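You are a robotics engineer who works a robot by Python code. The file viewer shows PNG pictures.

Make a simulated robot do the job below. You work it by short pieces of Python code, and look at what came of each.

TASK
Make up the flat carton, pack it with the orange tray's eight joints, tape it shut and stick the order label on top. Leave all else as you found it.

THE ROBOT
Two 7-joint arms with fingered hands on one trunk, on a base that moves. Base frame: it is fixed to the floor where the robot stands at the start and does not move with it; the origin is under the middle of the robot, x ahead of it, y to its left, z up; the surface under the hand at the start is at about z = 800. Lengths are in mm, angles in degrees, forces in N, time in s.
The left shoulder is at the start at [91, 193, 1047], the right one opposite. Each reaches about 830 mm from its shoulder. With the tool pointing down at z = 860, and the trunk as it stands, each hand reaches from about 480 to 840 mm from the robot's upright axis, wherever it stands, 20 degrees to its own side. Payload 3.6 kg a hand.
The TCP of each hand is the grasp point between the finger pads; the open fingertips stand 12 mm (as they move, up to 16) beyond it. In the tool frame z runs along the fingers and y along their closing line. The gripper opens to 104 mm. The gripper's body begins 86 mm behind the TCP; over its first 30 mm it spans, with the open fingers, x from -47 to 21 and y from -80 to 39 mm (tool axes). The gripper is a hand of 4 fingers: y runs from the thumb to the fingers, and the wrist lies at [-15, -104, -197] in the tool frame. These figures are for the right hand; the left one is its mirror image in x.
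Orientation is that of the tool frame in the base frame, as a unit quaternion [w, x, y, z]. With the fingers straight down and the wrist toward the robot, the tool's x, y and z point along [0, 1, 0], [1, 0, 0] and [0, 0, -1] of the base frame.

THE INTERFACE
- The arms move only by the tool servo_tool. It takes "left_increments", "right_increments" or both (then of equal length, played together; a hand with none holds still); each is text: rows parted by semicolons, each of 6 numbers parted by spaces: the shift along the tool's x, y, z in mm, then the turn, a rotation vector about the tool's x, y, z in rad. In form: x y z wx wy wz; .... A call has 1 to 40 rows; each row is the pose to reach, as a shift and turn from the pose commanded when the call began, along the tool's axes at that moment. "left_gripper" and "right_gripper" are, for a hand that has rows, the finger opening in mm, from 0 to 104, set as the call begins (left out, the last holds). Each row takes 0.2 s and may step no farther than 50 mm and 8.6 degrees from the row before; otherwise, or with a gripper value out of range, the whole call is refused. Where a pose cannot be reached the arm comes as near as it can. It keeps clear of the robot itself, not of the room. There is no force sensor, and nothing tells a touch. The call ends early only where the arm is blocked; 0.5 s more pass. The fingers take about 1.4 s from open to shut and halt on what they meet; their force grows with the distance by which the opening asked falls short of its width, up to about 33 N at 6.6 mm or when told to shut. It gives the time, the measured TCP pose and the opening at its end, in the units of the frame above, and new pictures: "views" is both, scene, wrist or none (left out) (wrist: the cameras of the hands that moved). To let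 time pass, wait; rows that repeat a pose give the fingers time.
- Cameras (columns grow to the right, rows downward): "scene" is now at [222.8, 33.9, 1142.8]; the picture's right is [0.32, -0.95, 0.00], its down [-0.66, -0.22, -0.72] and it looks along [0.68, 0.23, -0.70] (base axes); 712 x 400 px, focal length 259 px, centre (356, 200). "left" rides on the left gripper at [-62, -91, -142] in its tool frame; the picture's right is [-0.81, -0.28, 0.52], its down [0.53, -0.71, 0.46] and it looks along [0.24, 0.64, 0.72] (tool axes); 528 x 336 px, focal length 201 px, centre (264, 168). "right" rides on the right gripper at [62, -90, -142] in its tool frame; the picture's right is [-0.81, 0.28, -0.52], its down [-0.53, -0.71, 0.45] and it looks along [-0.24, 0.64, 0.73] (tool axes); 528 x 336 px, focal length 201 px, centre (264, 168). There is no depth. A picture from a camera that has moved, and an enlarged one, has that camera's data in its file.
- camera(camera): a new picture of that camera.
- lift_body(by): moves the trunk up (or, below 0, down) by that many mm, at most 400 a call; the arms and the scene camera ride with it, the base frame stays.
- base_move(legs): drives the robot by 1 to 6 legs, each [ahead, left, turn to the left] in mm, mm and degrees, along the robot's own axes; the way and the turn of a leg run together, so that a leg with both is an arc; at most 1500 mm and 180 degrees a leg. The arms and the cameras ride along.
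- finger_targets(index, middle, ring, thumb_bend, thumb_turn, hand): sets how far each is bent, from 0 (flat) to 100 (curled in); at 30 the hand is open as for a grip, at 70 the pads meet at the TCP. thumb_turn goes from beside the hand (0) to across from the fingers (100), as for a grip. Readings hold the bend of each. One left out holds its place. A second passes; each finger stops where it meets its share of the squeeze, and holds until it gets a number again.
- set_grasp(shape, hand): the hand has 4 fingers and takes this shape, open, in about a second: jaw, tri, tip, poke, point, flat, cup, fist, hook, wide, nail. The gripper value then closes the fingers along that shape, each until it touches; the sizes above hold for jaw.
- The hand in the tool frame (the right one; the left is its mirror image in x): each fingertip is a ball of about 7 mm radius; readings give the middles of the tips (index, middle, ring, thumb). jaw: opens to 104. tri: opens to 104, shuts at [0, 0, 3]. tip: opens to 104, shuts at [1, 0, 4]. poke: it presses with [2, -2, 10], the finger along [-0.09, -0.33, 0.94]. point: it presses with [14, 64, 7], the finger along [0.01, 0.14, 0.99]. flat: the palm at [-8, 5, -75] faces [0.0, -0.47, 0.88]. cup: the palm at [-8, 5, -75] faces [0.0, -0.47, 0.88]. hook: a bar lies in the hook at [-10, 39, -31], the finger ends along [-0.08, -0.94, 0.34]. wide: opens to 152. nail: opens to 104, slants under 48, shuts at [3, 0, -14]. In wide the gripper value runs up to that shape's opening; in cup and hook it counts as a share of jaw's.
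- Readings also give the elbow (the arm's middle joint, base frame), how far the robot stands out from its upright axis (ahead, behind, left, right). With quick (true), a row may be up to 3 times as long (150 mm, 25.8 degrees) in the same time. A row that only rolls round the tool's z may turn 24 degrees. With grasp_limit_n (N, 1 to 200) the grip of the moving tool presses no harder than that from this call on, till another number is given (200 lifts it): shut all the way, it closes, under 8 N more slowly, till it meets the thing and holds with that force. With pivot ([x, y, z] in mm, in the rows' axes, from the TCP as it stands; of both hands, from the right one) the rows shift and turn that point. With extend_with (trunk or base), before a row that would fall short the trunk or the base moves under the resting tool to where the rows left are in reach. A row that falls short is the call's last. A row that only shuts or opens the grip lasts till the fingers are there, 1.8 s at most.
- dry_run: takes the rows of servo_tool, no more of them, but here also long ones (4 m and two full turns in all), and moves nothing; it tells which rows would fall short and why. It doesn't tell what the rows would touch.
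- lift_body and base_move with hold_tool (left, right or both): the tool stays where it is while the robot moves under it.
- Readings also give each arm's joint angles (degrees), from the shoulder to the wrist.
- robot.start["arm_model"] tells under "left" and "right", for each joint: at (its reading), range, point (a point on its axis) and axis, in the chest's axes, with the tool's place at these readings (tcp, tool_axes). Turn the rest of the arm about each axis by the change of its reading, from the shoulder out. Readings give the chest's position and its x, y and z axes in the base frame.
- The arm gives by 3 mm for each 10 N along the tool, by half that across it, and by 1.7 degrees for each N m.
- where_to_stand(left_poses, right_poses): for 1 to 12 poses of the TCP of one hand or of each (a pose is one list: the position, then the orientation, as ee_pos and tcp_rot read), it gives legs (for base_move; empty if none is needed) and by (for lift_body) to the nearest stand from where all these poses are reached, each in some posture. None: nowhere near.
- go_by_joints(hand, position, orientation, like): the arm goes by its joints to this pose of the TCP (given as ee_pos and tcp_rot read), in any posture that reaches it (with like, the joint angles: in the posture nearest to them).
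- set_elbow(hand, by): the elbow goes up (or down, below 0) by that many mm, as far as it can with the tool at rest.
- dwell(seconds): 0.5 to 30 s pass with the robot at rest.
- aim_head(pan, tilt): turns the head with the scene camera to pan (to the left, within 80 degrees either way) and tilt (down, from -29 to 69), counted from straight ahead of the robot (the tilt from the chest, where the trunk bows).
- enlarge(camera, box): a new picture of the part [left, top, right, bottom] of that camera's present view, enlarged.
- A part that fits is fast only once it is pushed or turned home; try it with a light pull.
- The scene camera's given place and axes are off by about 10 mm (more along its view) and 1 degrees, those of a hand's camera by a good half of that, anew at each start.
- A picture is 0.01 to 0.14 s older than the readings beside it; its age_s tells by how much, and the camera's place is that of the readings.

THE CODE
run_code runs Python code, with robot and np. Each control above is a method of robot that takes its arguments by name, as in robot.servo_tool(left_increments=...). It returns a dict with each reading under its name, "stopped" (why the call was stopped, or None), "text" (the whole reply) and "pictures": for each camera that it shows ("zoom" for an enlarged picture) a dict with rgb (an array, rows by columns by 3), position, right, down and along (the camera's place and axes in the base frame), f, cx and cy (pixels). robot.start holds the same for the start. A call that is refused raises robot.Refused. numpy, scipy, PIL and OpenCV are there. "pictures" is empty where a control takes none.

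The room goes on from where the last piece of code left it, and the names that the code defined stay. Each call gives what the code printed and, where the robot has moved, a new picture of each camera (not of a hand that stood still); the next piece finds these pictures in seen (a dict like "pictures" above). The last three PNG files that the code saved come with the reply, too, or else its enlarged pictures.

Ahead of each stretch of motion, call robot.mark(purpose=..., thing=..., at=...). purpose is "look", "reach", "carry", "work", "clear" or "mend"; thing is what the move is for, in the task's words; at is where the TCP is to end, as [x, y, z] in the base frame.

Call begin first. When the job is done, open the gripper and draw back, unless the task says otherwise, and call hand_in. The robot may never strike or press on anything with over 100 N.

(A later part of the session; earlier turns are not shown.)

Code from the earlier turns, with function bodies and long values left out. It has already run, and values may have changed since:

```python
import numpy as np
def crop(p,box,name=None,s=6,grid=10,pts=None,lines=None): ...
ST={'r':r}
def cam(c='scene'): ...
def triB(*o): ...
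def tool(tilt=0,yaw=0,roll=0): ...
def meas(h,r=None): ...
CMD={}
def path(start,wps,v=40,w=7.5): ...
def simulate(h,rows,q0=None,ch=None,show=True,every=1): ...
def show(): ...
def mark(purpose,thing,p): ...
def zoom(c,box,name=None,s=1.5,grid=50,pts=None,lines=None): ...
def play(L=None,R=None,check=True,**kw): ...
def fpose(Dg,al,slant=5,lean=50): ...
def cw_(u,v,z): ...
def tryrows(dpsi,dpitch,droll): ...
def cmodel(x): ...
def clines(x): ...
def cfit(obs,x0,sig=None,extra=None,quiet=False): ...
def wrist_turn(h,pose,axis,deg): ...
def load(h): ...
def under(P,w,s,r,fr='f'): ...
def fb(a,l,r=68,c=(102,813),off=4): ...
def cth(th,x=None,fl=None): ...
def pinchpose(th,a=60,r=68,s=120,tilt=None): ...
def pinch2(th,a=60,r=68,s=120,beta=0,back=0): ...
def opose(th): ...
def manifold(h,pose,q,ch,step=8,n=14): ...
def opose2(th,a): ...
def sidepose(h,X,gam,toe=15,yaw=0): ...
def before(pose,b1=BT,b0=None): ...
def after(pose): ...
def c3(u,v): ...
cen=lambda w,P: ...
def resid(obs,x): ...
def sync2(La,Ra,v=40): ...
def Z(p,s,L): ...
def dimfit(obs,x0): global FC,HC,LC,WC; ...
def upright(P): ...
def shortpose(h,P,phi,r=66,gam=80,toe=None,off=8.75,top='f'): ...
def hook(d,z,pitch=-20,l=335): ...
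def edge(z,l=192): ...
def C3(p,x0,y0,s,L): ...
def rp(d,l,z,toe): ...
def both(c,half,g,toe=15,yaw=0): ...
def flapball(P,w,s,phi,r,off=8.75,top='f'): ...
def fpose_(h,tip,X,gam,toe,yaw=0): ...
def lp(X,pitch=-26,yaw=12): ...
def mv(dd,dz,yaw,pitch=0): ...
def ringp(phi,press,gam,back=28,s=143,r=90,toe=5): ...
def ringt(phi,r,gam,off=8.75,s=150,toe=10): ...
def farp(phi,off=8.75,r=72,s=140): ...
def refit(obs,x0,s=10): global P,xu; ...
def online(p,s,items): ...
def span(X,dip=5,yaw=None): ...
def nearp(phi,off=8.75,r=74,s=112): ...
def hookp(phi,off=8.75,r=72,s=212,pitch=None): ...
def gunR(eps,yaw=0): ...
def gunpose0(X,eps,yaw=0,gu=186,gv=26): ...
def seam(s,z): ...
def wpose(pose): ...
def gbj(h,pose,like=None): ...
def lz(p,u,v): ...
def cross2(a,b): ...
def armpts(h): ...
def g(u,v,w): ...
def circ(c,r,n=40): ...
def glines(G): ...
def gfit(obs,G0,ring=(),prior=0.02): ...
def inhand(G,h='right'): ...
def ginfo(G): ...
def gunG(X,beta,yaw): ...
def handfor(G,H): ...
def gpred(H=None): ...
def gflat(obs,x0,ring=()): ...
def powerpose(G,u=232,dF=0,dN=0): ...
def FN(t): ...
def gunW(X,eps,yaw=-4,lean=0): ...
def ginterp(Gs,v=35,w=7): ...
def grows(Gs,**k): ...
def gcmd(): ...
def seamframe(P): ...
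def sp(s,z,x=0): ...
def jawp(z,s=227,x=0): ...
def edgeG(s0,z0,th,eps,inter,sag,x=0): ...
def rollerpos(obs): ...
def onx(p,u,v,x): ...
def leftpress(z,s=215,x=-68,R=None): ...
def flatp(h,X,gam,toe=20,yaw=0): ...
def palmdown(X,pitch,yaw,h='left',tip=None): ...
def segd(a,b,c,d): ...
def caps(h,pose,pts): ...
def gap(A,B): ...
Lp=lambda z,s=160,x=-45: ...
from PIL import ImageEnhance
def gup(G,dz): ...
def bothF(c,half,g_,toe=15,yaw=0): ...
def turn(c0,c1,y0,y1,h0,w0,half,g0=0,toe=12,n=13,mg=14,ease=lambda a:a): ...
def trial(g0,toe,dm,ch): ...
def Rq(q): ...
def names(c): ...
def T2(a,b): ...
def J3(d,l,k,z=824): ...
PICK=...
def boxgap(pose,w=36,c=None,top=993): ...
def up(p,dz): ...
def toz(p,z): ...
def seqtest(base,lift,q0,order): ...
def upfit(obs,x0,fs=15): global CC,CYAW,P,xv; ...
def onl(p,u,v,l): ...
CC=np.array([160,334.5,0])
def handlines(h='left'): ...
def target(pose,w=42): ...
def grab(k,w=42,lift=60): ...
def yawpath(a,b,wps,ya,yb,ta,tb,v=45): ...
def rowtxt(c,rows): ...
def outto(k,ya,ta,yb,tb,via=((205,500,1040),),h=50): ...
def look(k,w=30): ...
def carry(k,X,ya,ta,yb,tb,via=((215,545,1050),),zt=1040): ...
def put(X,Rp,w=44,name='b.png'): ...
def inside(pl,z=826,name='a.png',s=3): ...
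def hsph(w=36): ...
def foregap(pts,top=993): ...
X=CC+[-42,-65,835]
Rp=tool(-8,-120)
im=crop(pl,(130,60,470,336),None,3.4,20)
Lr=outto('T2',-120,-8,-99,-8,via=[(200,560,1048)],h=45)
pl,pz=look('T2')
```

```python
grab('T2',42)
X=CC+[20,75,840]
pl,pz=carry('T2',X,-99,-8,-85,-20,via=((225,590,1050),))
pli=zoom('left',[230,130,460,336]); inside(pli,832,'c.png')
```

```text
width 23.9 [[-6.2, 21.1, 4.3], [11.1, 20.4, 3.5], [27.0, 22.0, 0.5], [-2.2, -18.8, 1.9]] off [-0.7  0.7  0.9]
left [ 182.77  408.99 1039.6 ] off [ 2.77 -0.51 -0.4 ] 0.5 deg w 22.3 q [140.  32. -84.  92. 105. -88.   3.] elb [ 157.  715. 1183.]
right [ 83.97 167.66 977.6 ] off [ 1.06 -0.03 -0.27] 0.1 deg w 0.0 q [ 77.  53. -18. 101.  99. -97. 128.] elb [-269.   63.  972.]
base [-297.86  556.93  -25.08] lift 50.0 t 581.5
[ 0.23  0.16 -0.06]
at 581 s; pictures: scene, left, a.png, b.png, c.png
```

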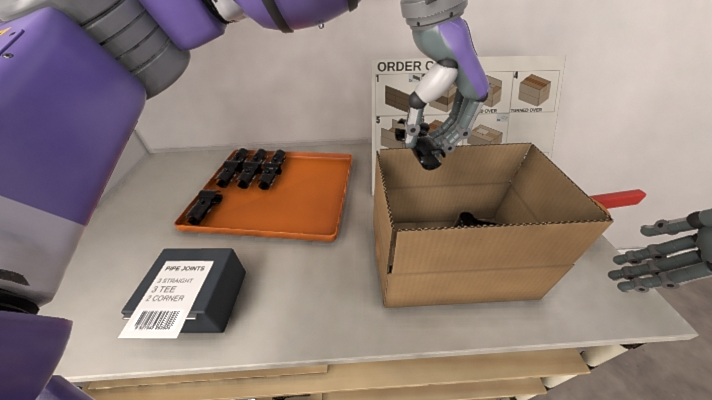

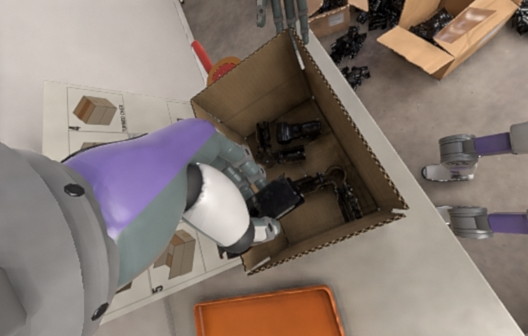

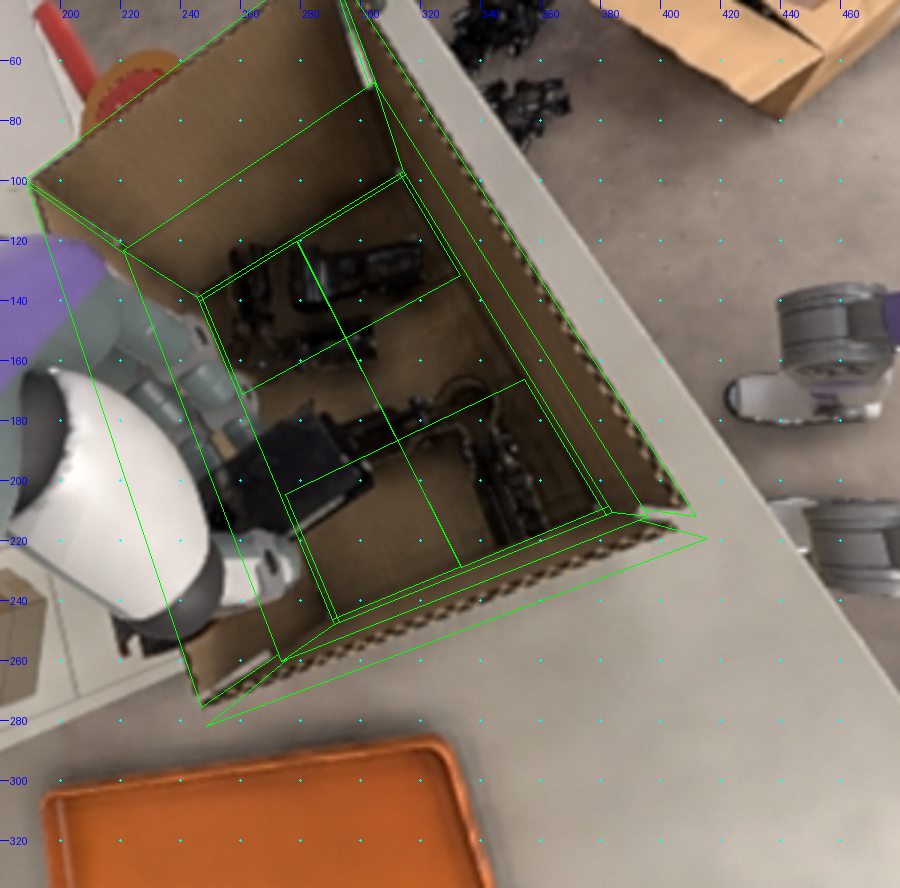

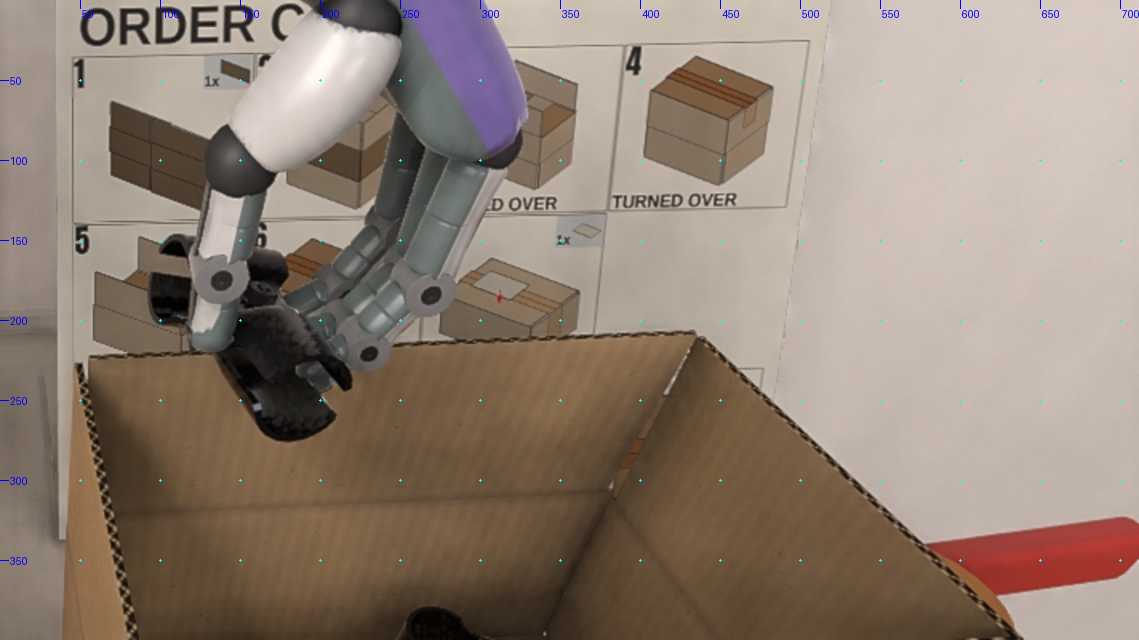

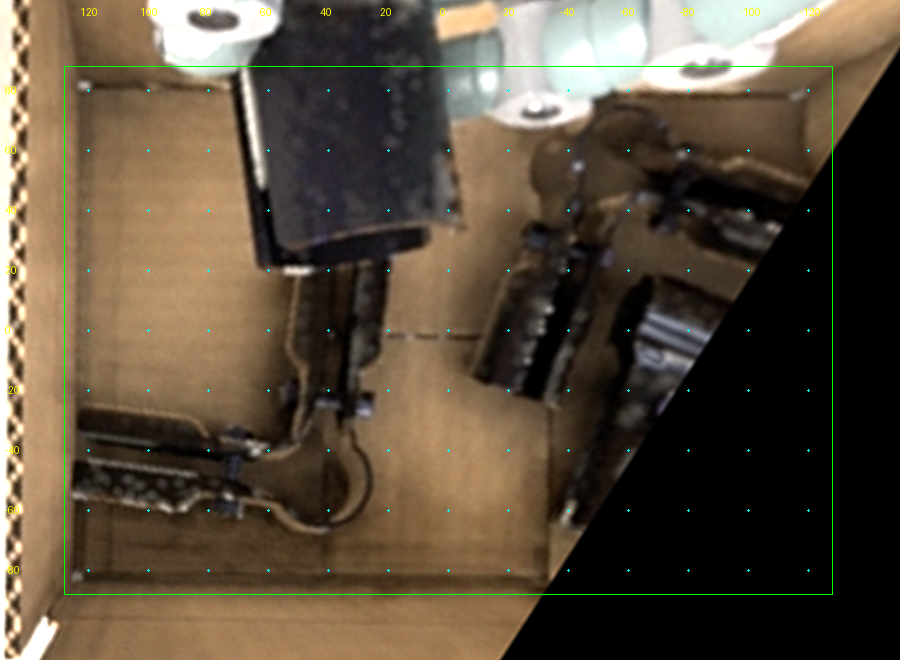

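```python
CC=CC+[-1,-2,0]
def hsph(w=36):
    a=w/2+7; S=[]
    for x_ in (-6,11,28): S+=[((x_,a,3),7.5,'tip'),((x_,a+11,-8),7.5,'dip'),((x_,26+0.55*a,-34),9,'pip'),((x_,27,-72),14,'mcp')]
    S+=[((0,15,-95),22,'back'),((25,15,-95),22,'back'),((0,-a,3),7.5,'th'),((0,-a-8,-18),10,'thip'),((-3,-45,-50),15,'thm'),((0,-55,-100),24,'thc'),((15,-62,-141),33,'fl'),((15,-80,-165),33,'fl2'),((15,-104,-197),48,'wrist'),((-64,-97,-149),20,'cam')]
    return S
X=CC+[20,80,845]; Rp=tool(-24,-86); print(boxgap((X,Rp),38),foregap(simulate('left',[(X,Rp)],show=False)[0][3]))
pl=put(X,Rp,38)
```

```text
{'near': (30, 'cam'), 'far': (17, 'back'), 'right': (134, 'back'), 'left': (12, 'thm')} [32, 27, 86]
off [ 0.3 -0.4 -0.8] [ 0.07 -0.02  0.03]
at 585 s; pictures: scene, left, b.png
```

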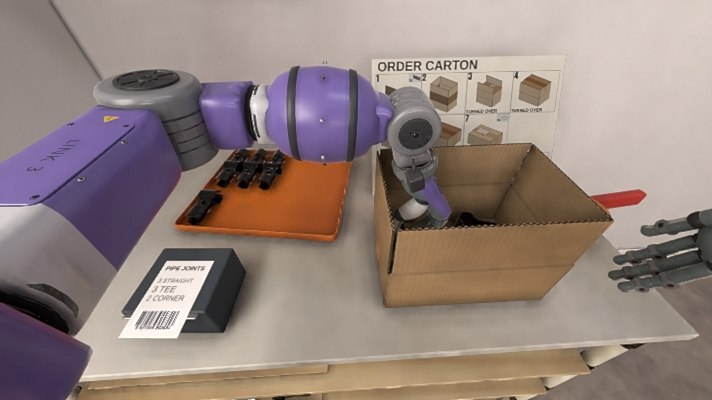

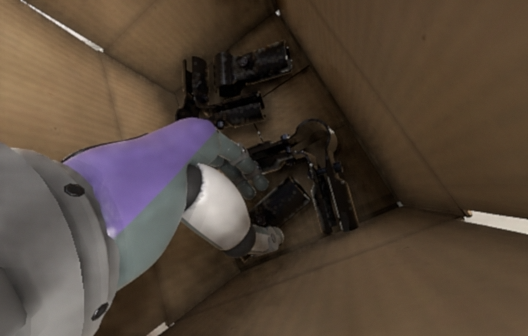

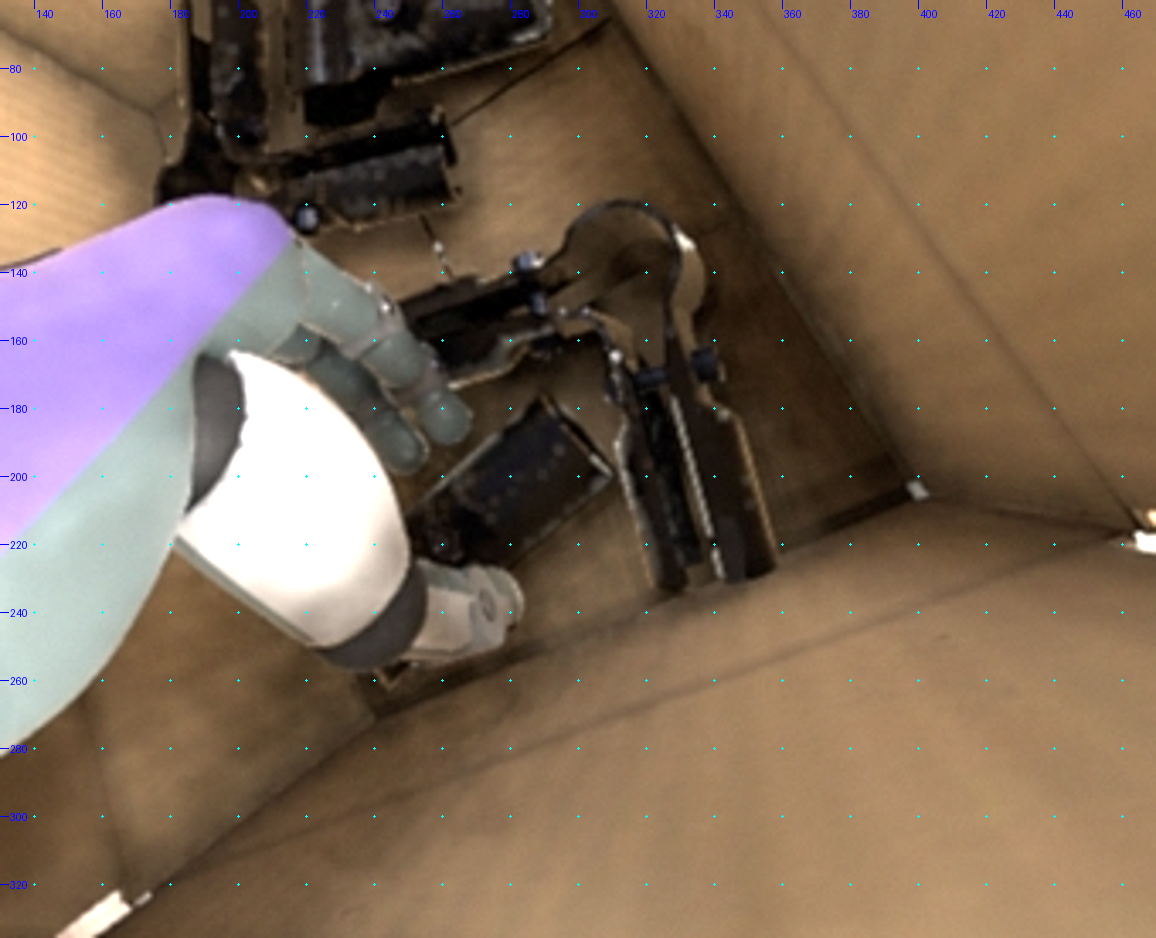

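```python
PICK['T1']=(J3(328,842,-14,824)+[-2,-1,0],tool(-10,-99))
Lr=outto('T1',-86,-24,-99,-10,via=[(215,600,1048)],h=45)
o=simulate('left',Lr,show=False); print(max(x[3][3][1] for x in o),o[-1][3][5])
mark('reach','joint',PICK['T1'][0])
play(Lr,None); show()
pl,pz=look('T1',38)
```

```text
950.653564542301 [ 337.73  908.67 1081.46]
left [312.52 841.51 869.  ] off [ 0.35 -1.68  0.  ] 0.3 deg w 38.6 q [117.  82. -85.  70. 116. -87. -87.] elb [  52.  944. 1087.]
right [ 83.94 167.75 977.7 ] off [ 1.03  0.06 -0.17] 0.1 deg w 0.0 q [ 77.  53. -18. 101.  99. -97. 128.] elb [-269.   63.  972.]
base [-297.8   557.06  -25.09] lift 50.0 t 588.4
at 588 s; pictures: scene, left, a.png, b.png
```

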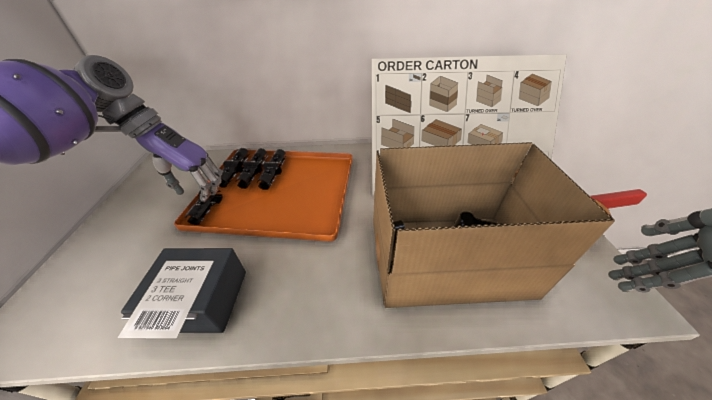

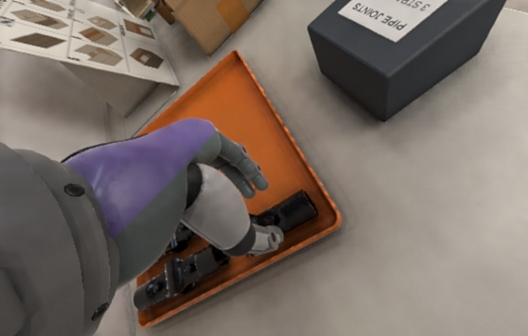

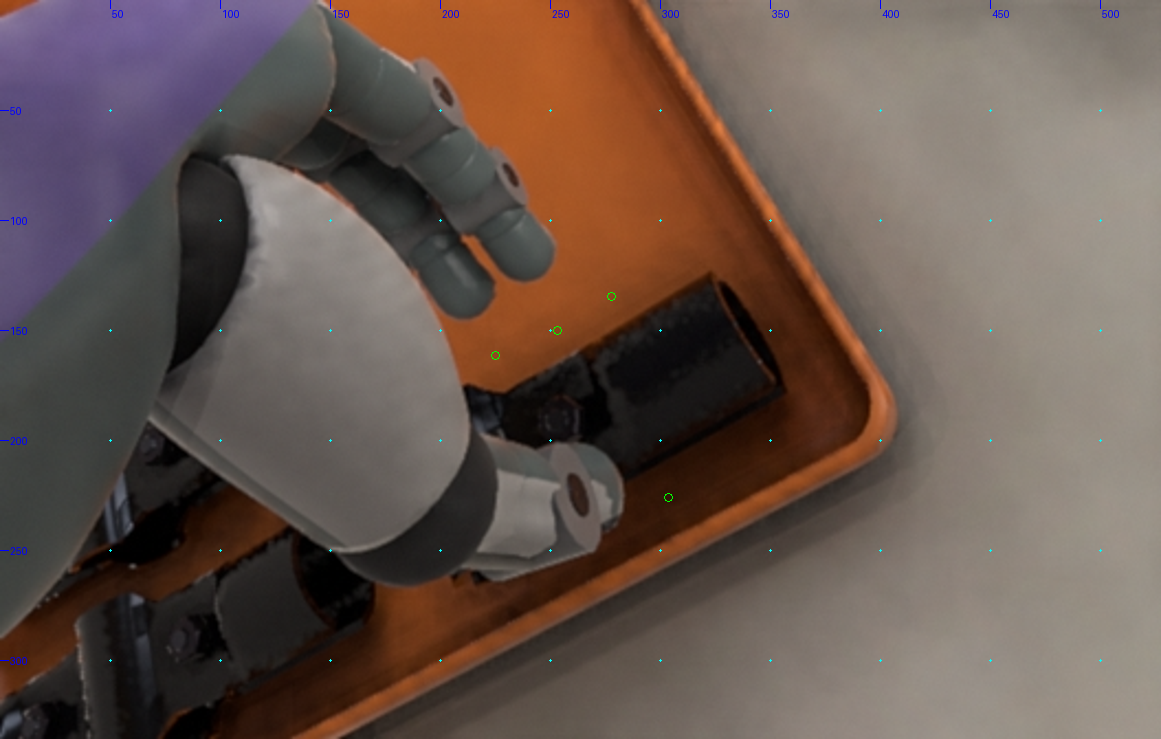

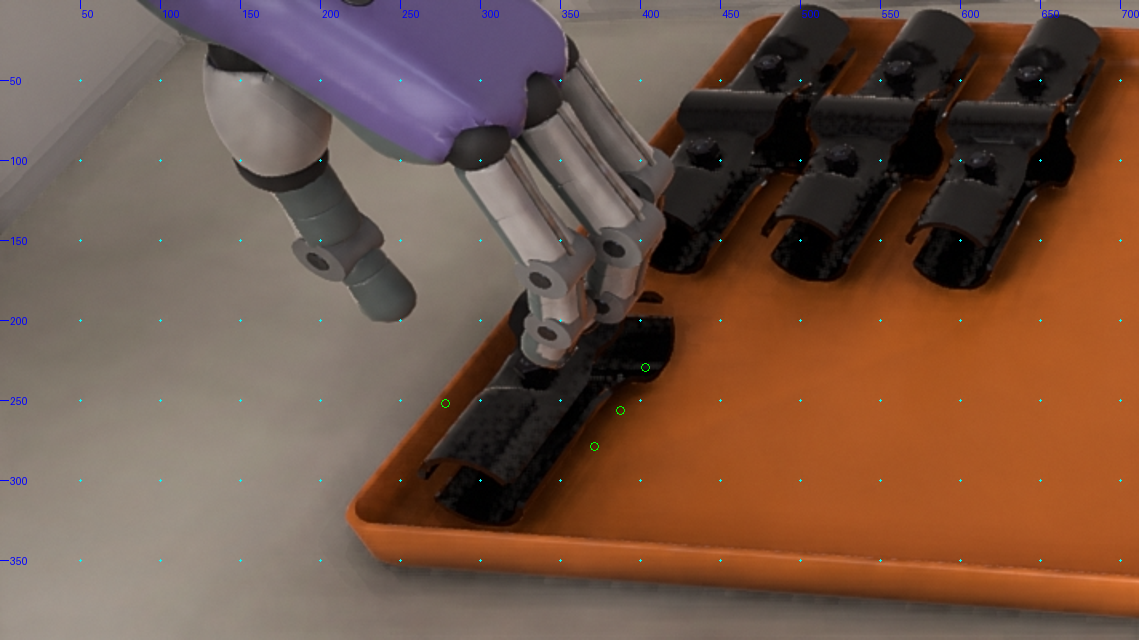

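```python
grab('T1',38)
X=CC+[22,0,850]
pl,pz=carry('T1',X,-99,-10,-99,-8,via=((220,590,1050),))
pli=zoom('left',[240,130,470,336]); inside(pli,835,'c.png')
```

```text
width 25.2 [[-7.0, 21.4, 4.1], [10.1, 18.4, 2.6], [28.2, 21.1, 0.5], [-2.8, -19.0, 1.7]] off [ 0.2 -0.4 -0.4]
left [ 182.68  330.41 1042.3 ] off [ 1.68 -2.09  2.3 ] 0.2 deg w 23.7 q [137.  26. -82.  84. 108. -77. -13.] elb [ 158.  678. 1173.]
right [ 84.07 167.69 977.5 ] off [ 1.16  0.   -0.37] 0.2 deg w 0.0 q [ 76.  53. -18. 101.  99. -97. 128.] elb [-269.   63.  972.]
base [-297.86  556.93  -25.08] lift 50.0 t 594.1
[ 0.1  -0.03  0.  ]
at 594 s; pictures: scene, left, a.png, b.png, c.png
```

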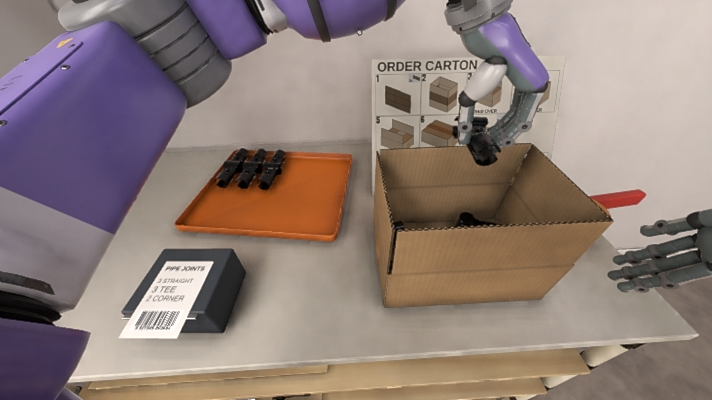

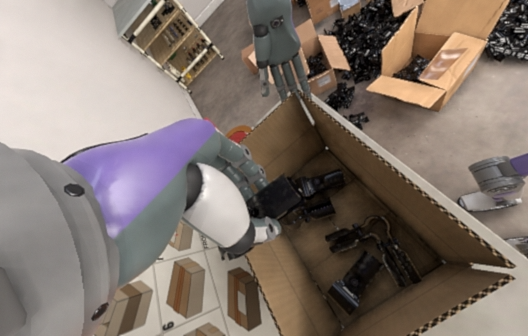

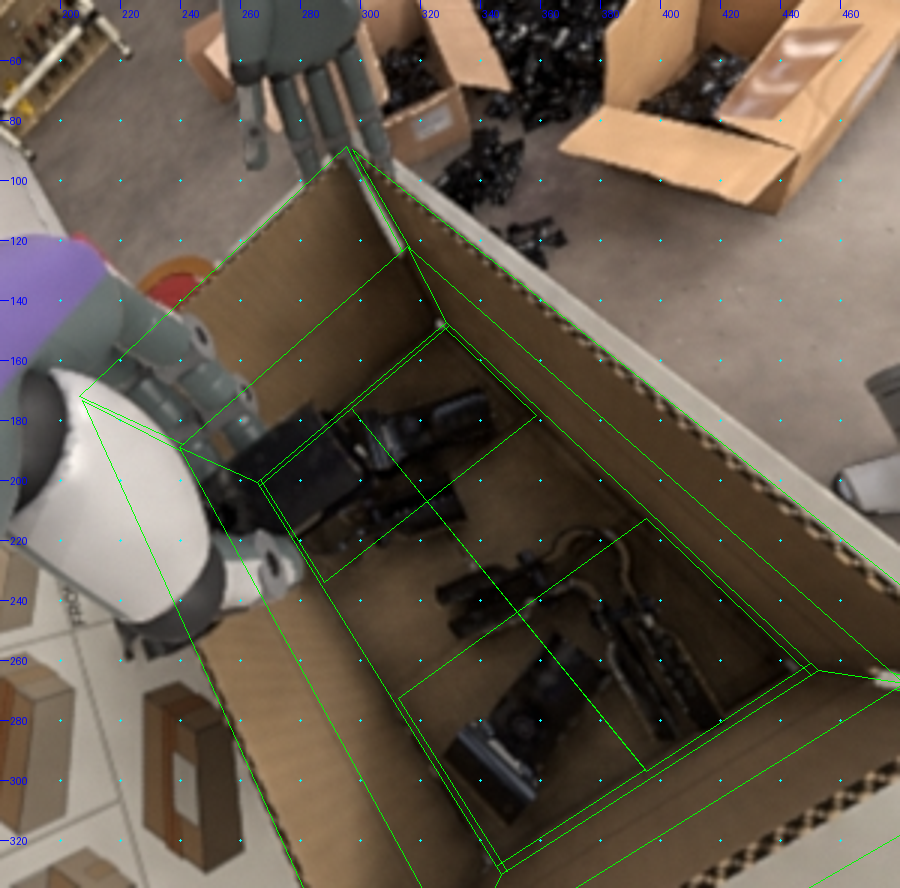

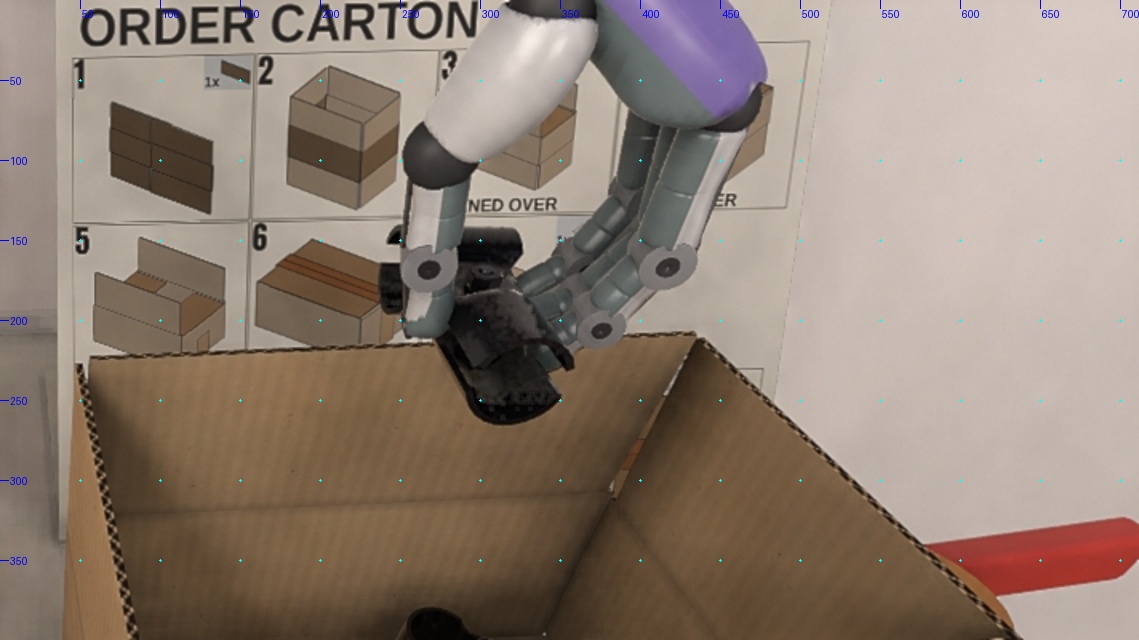

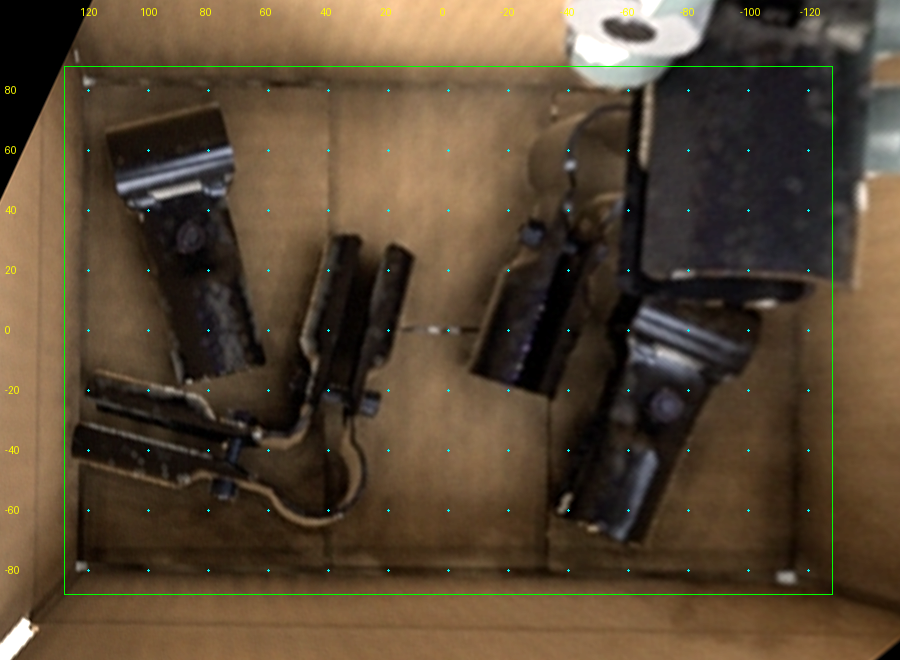

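```python
X=CC+[23,-1,848]; Rp=tool(-8,-102); print(boxgap((X,Rp),38),foregap(simulate('left',[(X,Rp)],show=False)[0][3]))
pl=put(X,Rp,40)
```

```text
{'near': (46, 'cam'), 'far': (9, 'fl'), 'right': (69, 'pip'), 'left': (25, 'cam')} [7, 33, 56]
off [0.9 2.2 1.7] [-0.2  -0.14  0.02]
at 597 s; pictures: scene, left, b.png
```

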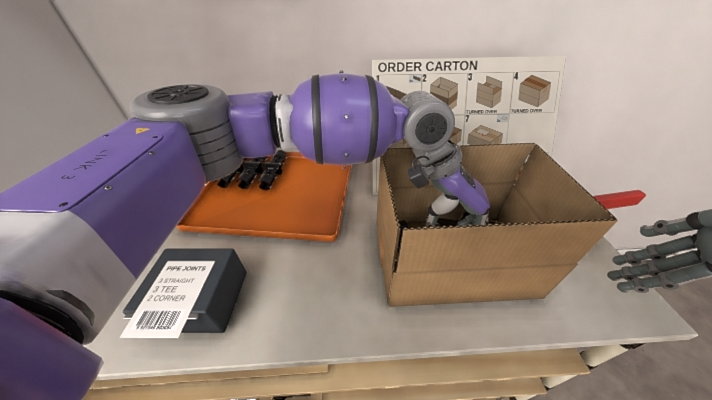

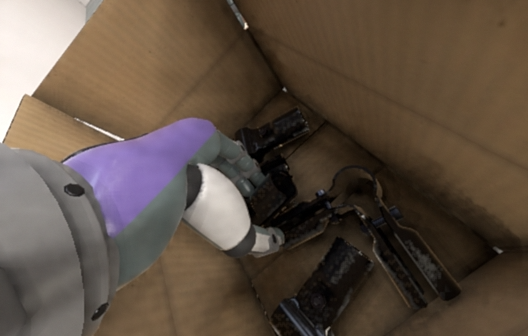

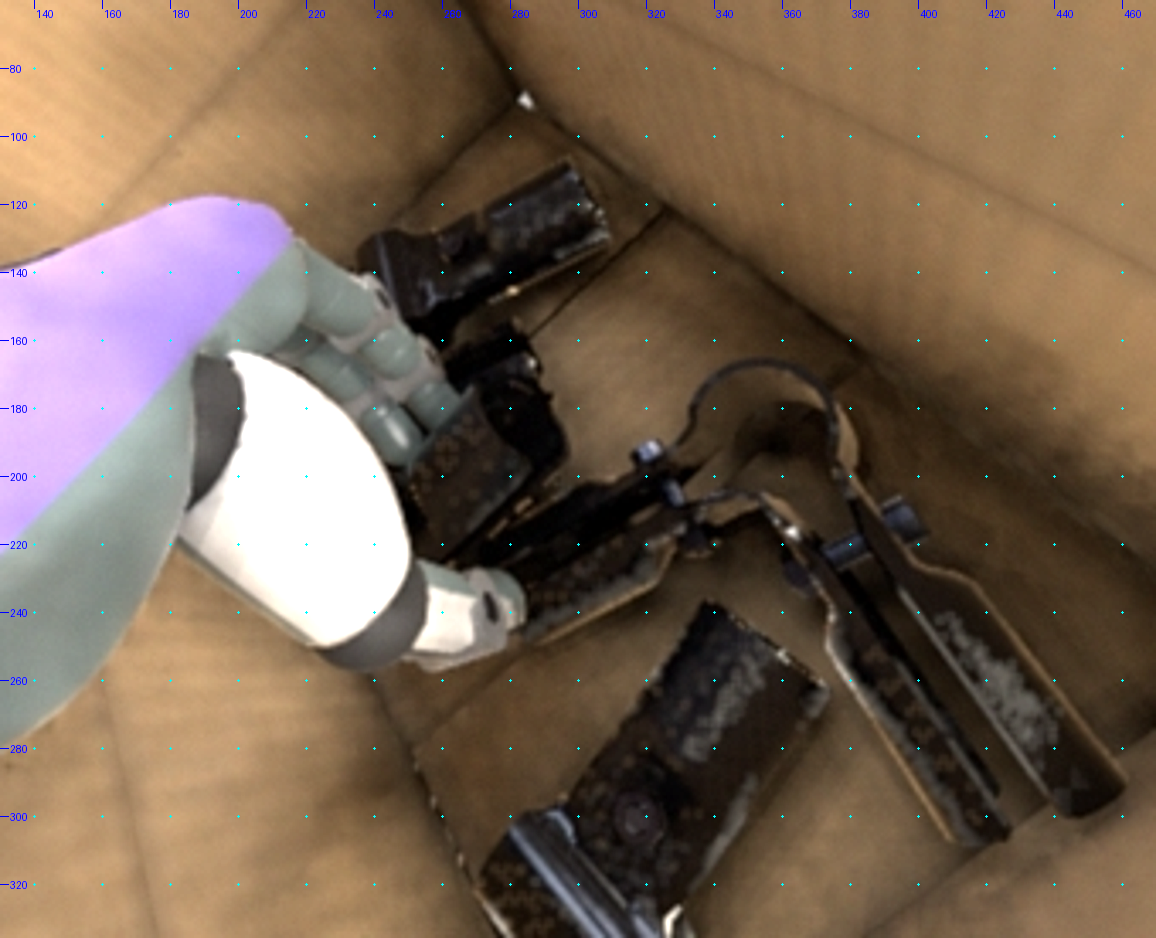

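```python
PICK['S1']=(J3(444,821,-6,824),tool(-4,81)); PICK['S2']=(J3(434.7,766.1,-6,824),tool(-6,81)); PICK['S3']=(J3(425.9,712.3,-6,824),tool(-6,81))
Lr=outto('S1',-102,-8,81,-4,via=[(230,560,1050)],h=45)
o=simulate('left',Lr,every=5); print(max(x[3][3][1] for x in o),o[-1][3][5])
mark('reach','joint',PICK['S1'][0])
play(Lr,None); show()
pl,pz=look('S1',38)
```

```text
0 [182. 332. 863.] err 0 0 q [121.  29. -91.  91.  96. -60. -17.] elb [ 169.  689. 1084.] wr [ 212.  403. 1073.]
5 [ 187.  355. 1041.] err 0 0 q [140.  32. -85.  92. 104. -74.   2.] elb [ 157.  711. 1179.] wr [ 197.  434. 1251.]
10 [ 217.  495. 1048.] err 0 0 q [148.  55. -90. 113.  93. -79.  39.] elb [ 122.  839. 1182.] wr [ 173.  564. 1256.]
15 [ 280.  620. 1021.] err 0 0 q [150.  69. -96. 115.  79. -89.  63.] elb [  87.  902. 1155.] wr [ 199.  645. 1228.]
20 [363. 728. 975.] err 0 0 q [ 145.   70. -103.   99.   67.  -94.   83.] elb [  89.  904. 1139.] wr [ 282.  693. 1180.]
25 [433. 816. 897.] err 0 0 q [ 133.   59. -107.   65.   66.  -93.  103.] elb [ 128.  851. 1120.] wr [ 393.  734. 1101.]
26 [438. 822. 869.] err 0 0 q [ 129.   55. -107.   57.   68.  -92.  108.] elb [ 139.  832. 1108.] wr [ 409.  735. 1073.]
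908.6725817262842 [ 409.05  734.88 1073.11]
left [438.69 822.   868.2 ] off [ 0.62  0.06 -0.8 ] 0.2 deg w 40.4 q [ 129.   56. -106.   57.   67.  -93.  108.] elb [ 142.  831. 1105.]
right [ 81.74 168.24 976.5 ] off [-1.16  0.55 -1.37] 0.2 deg w 0.0 q [ 77.  53. -18. 101.  99. -97. 128.] elb [-268.   62.  970.]
base [-297.77  556.96  -25.08] lift 50.0 t 603.3
at 603 s; pictures: scene, left, a.png, b.png
```

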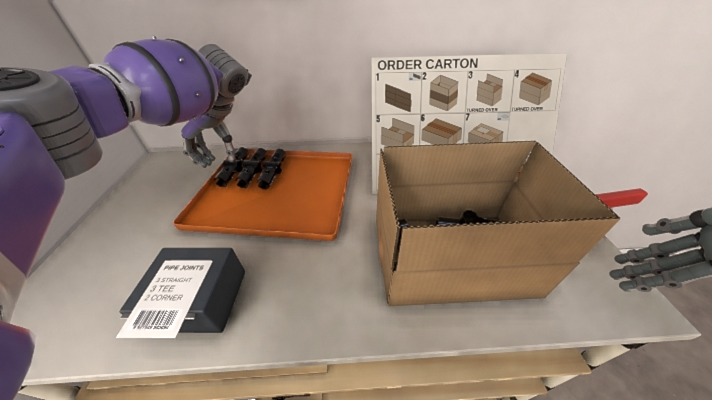

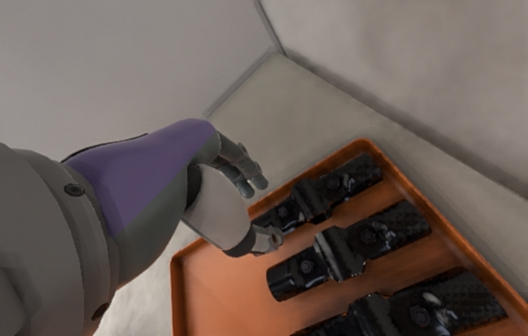

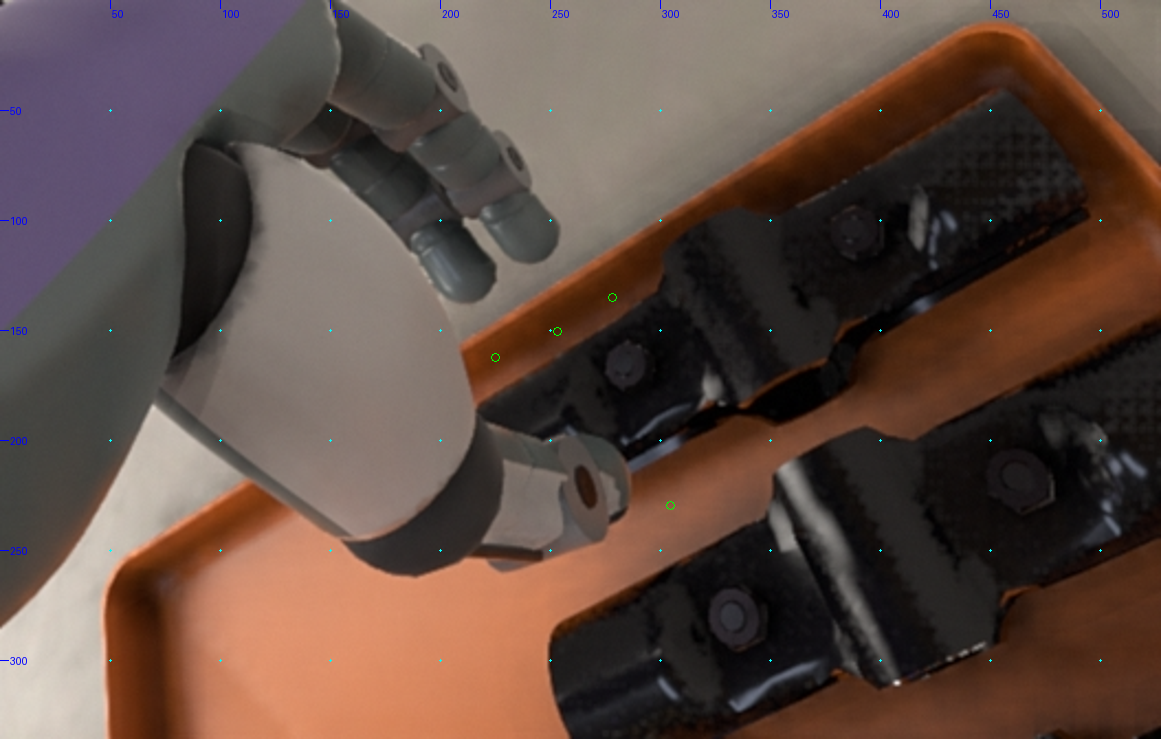

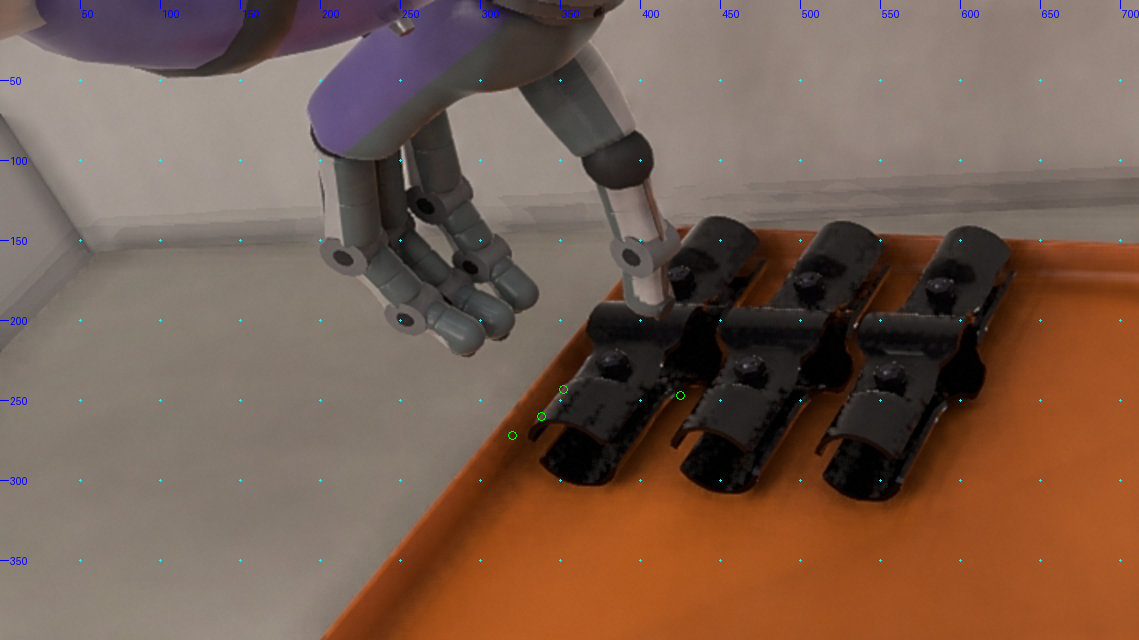

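```python
PICK['S1']=(J3(444,821,-5,825)+[0,-1.5,0],tool(0,81))
grab('S1',36)
X=CC+[28,-44,870]
pl,pz=carry('S1',X,81,0,-92,-4,via=((235,570,1052),),zt=1045)
pli=zoom('left',[250,150,480,336]); inside(pli,838,'c.png')
pz=zoom('scene',[370,60,630,320],'b.png',s=1.8,lines=clines(xv))
```

```text
width 23.0 [[-7.4, 19.7, 3.9], [11.1, 19.7, 3.6], [27.4, 17.5, -0.3], [-1.7, -19.8, 3.0]] off [0.4 1.  1. ]
left [ 186.55  288.66 1045.6 ] off [-0.45  0.16  0.6 ] 0.4 deg w 21.5 q [137.  21. -81.  80. 104. -73.  -6.] elb [ 157.  650. 1167.]
right [ 81.87 168.18 976.5 ] off [-1.04  0.49 -1.37] 0.2 deg w 0.0 q [ 77.  53. -18. 101.  99. -97. 128.] elb [-270.   62.  968.]
base [-297.86  556.93  -25.08] lift 50.0 t 610.8
[ 0.17  0.14 -0.  ]
at 611 s; pictures: scene, left, a.png, c.png, b.png
```

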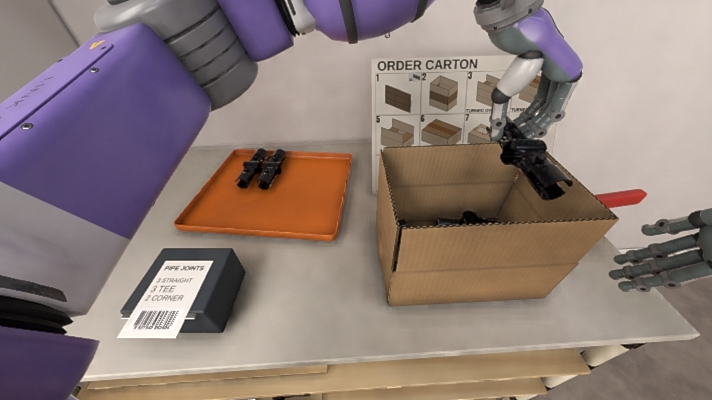

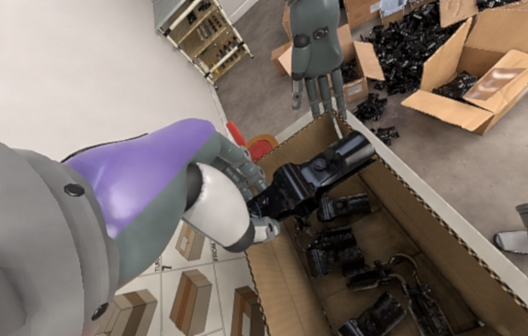

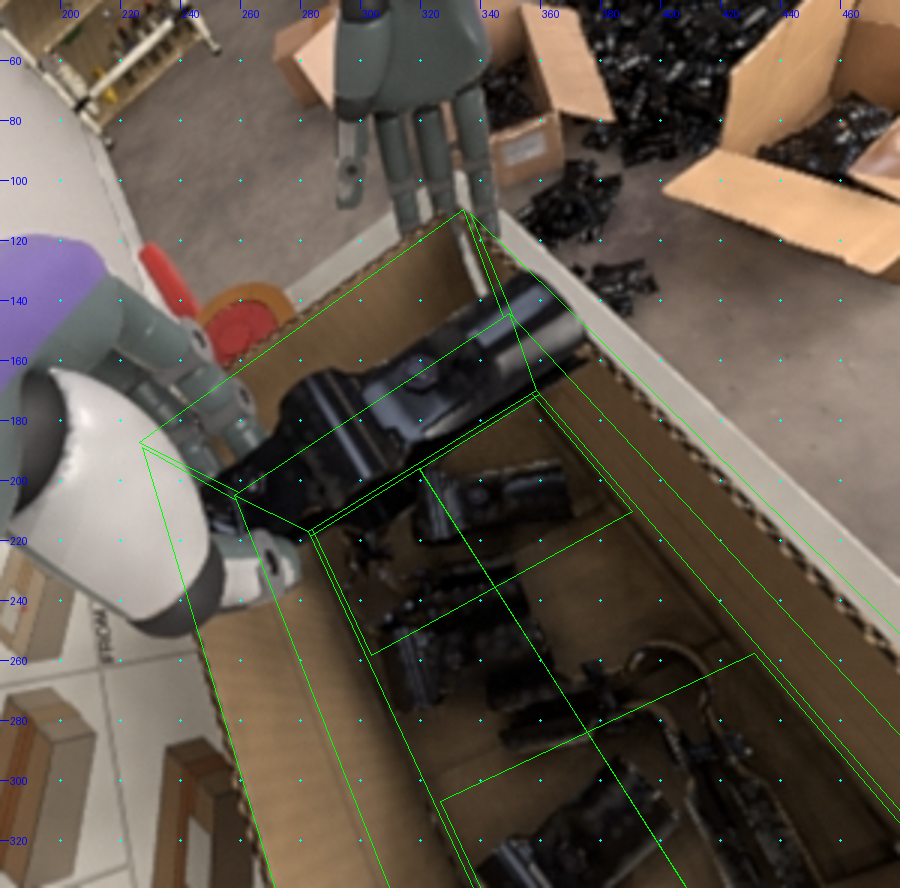

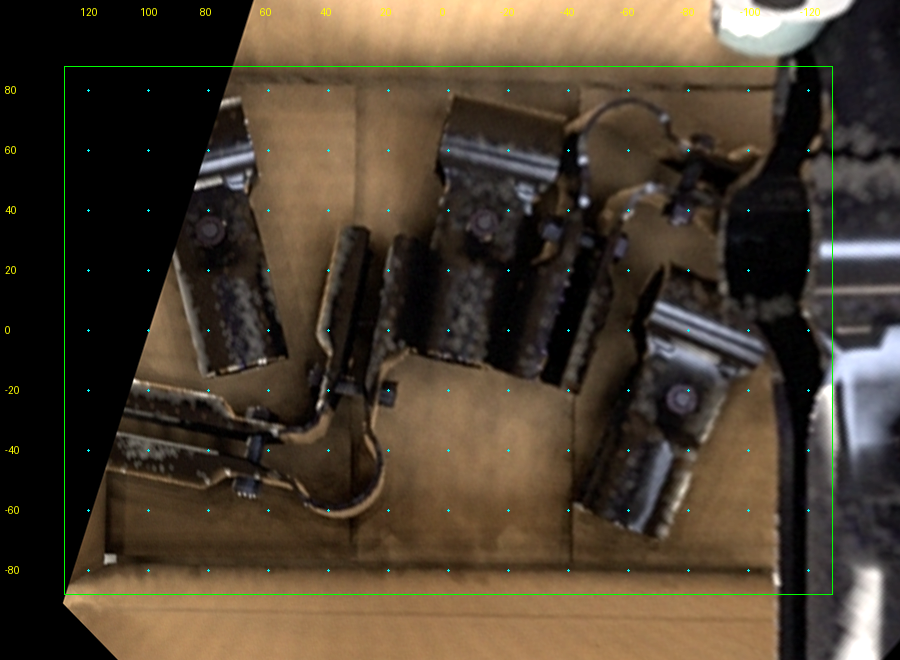

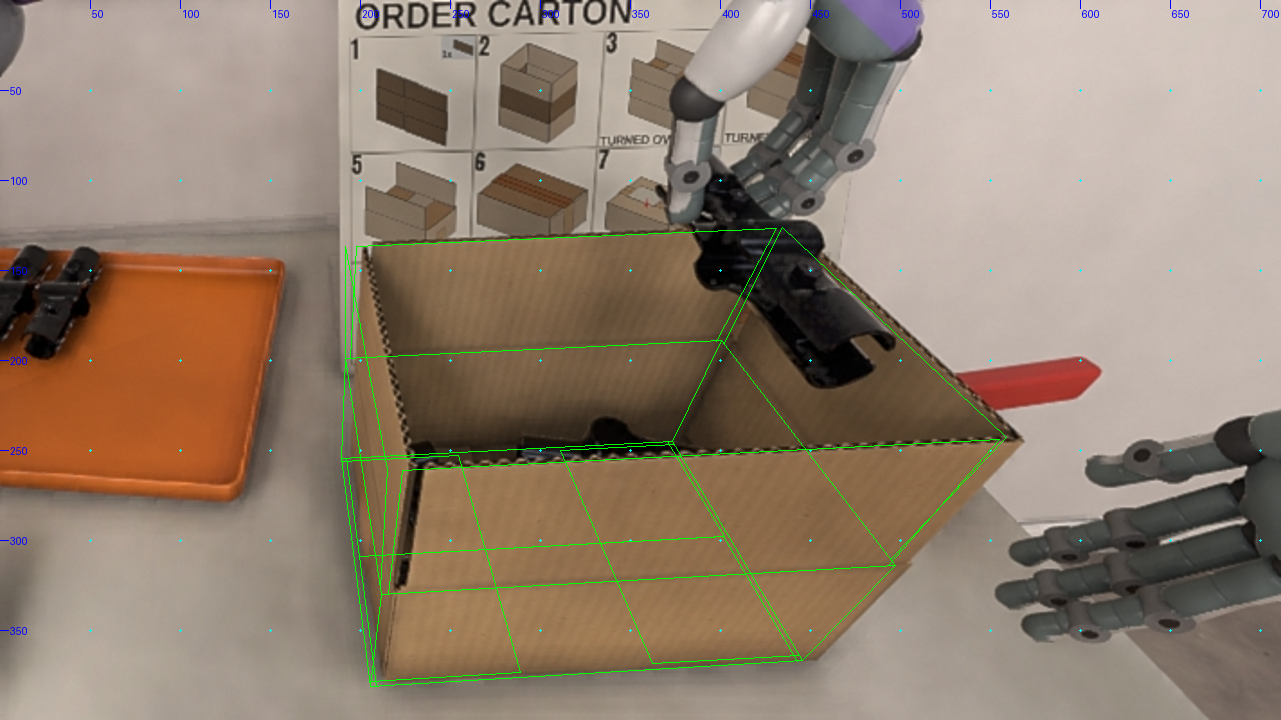

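```python
obs=Z(pz,1.8,[('Af',404,587),('Df',909,563),('Ar',385,677),('Dr',812,657),('ADfA',422,465),('ADfD',1017,437),('BAfA',411,461),('BAfB',365,249),('CBfC',787,225)])+[(pl,'Dr',180+537/3,40+400/3),(pl,'Df',180+482/3,40+292/3)]
upfit(obs,xv); CC=CC*[1,1,0]
p,R=meas('left')
def strt(a,b):
    Xx,e=triB(a,b); v=Xx-p; print('near bolt rel TCP',v.round(1),e,'yaw in hand %.0f'%(np.degrees(np.arctan2(*(R.T@v)[[1,0]]*[-1,-1])))); return R.T@v
vb=strt((pz,803/1.8,277/1.8),(pl,319.3,164))
```

```text
pos [ 72.19 456.82 905.85] rot [ 0.66 90.09  0.06] theta 89.6 front [ 1. -0.  1. -1.] rear [90. 90. 90. 90.] res mm 11.5
[('Dr', [-8.0, -11.0]), ('Df', [8.0, 8.0])]
{'Af': array([ 72., 457., 906.]), 'Bf': array([252., 454., 906.]), 'Cf': array([250., 194., 903.]), 'Df': array([ 70., 197., 904.])} [161.3 325.6 904.7] -0.4
near bolt rel TCP [-62.   -3.7  -1. ] [0.5, 0.5] yaw in hand -5
at 611 s; pictures: none, as the robot has not moved
```

```python
CC=np.array([161.5,325.5,0])
X=CC+[30,-66,868]; Rp=tool(-4,-94); print(boxgap((X,Rp),38),foregap(simulate('left',[(X,Rp)],show=False)[0][3]))
pl=put(X,Rp,38)
```

```text
{'near': (47, 'cam'), 'far': (11, 'fl'), 'right': (9, 'pip'), 'left': (83, 'wrist')} [10, 78, 35]
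off [ 0.5 -0.   0.7] [ 0.06 -0.05  0.07]
at 614 s; pictures: scene, left, b.png
```

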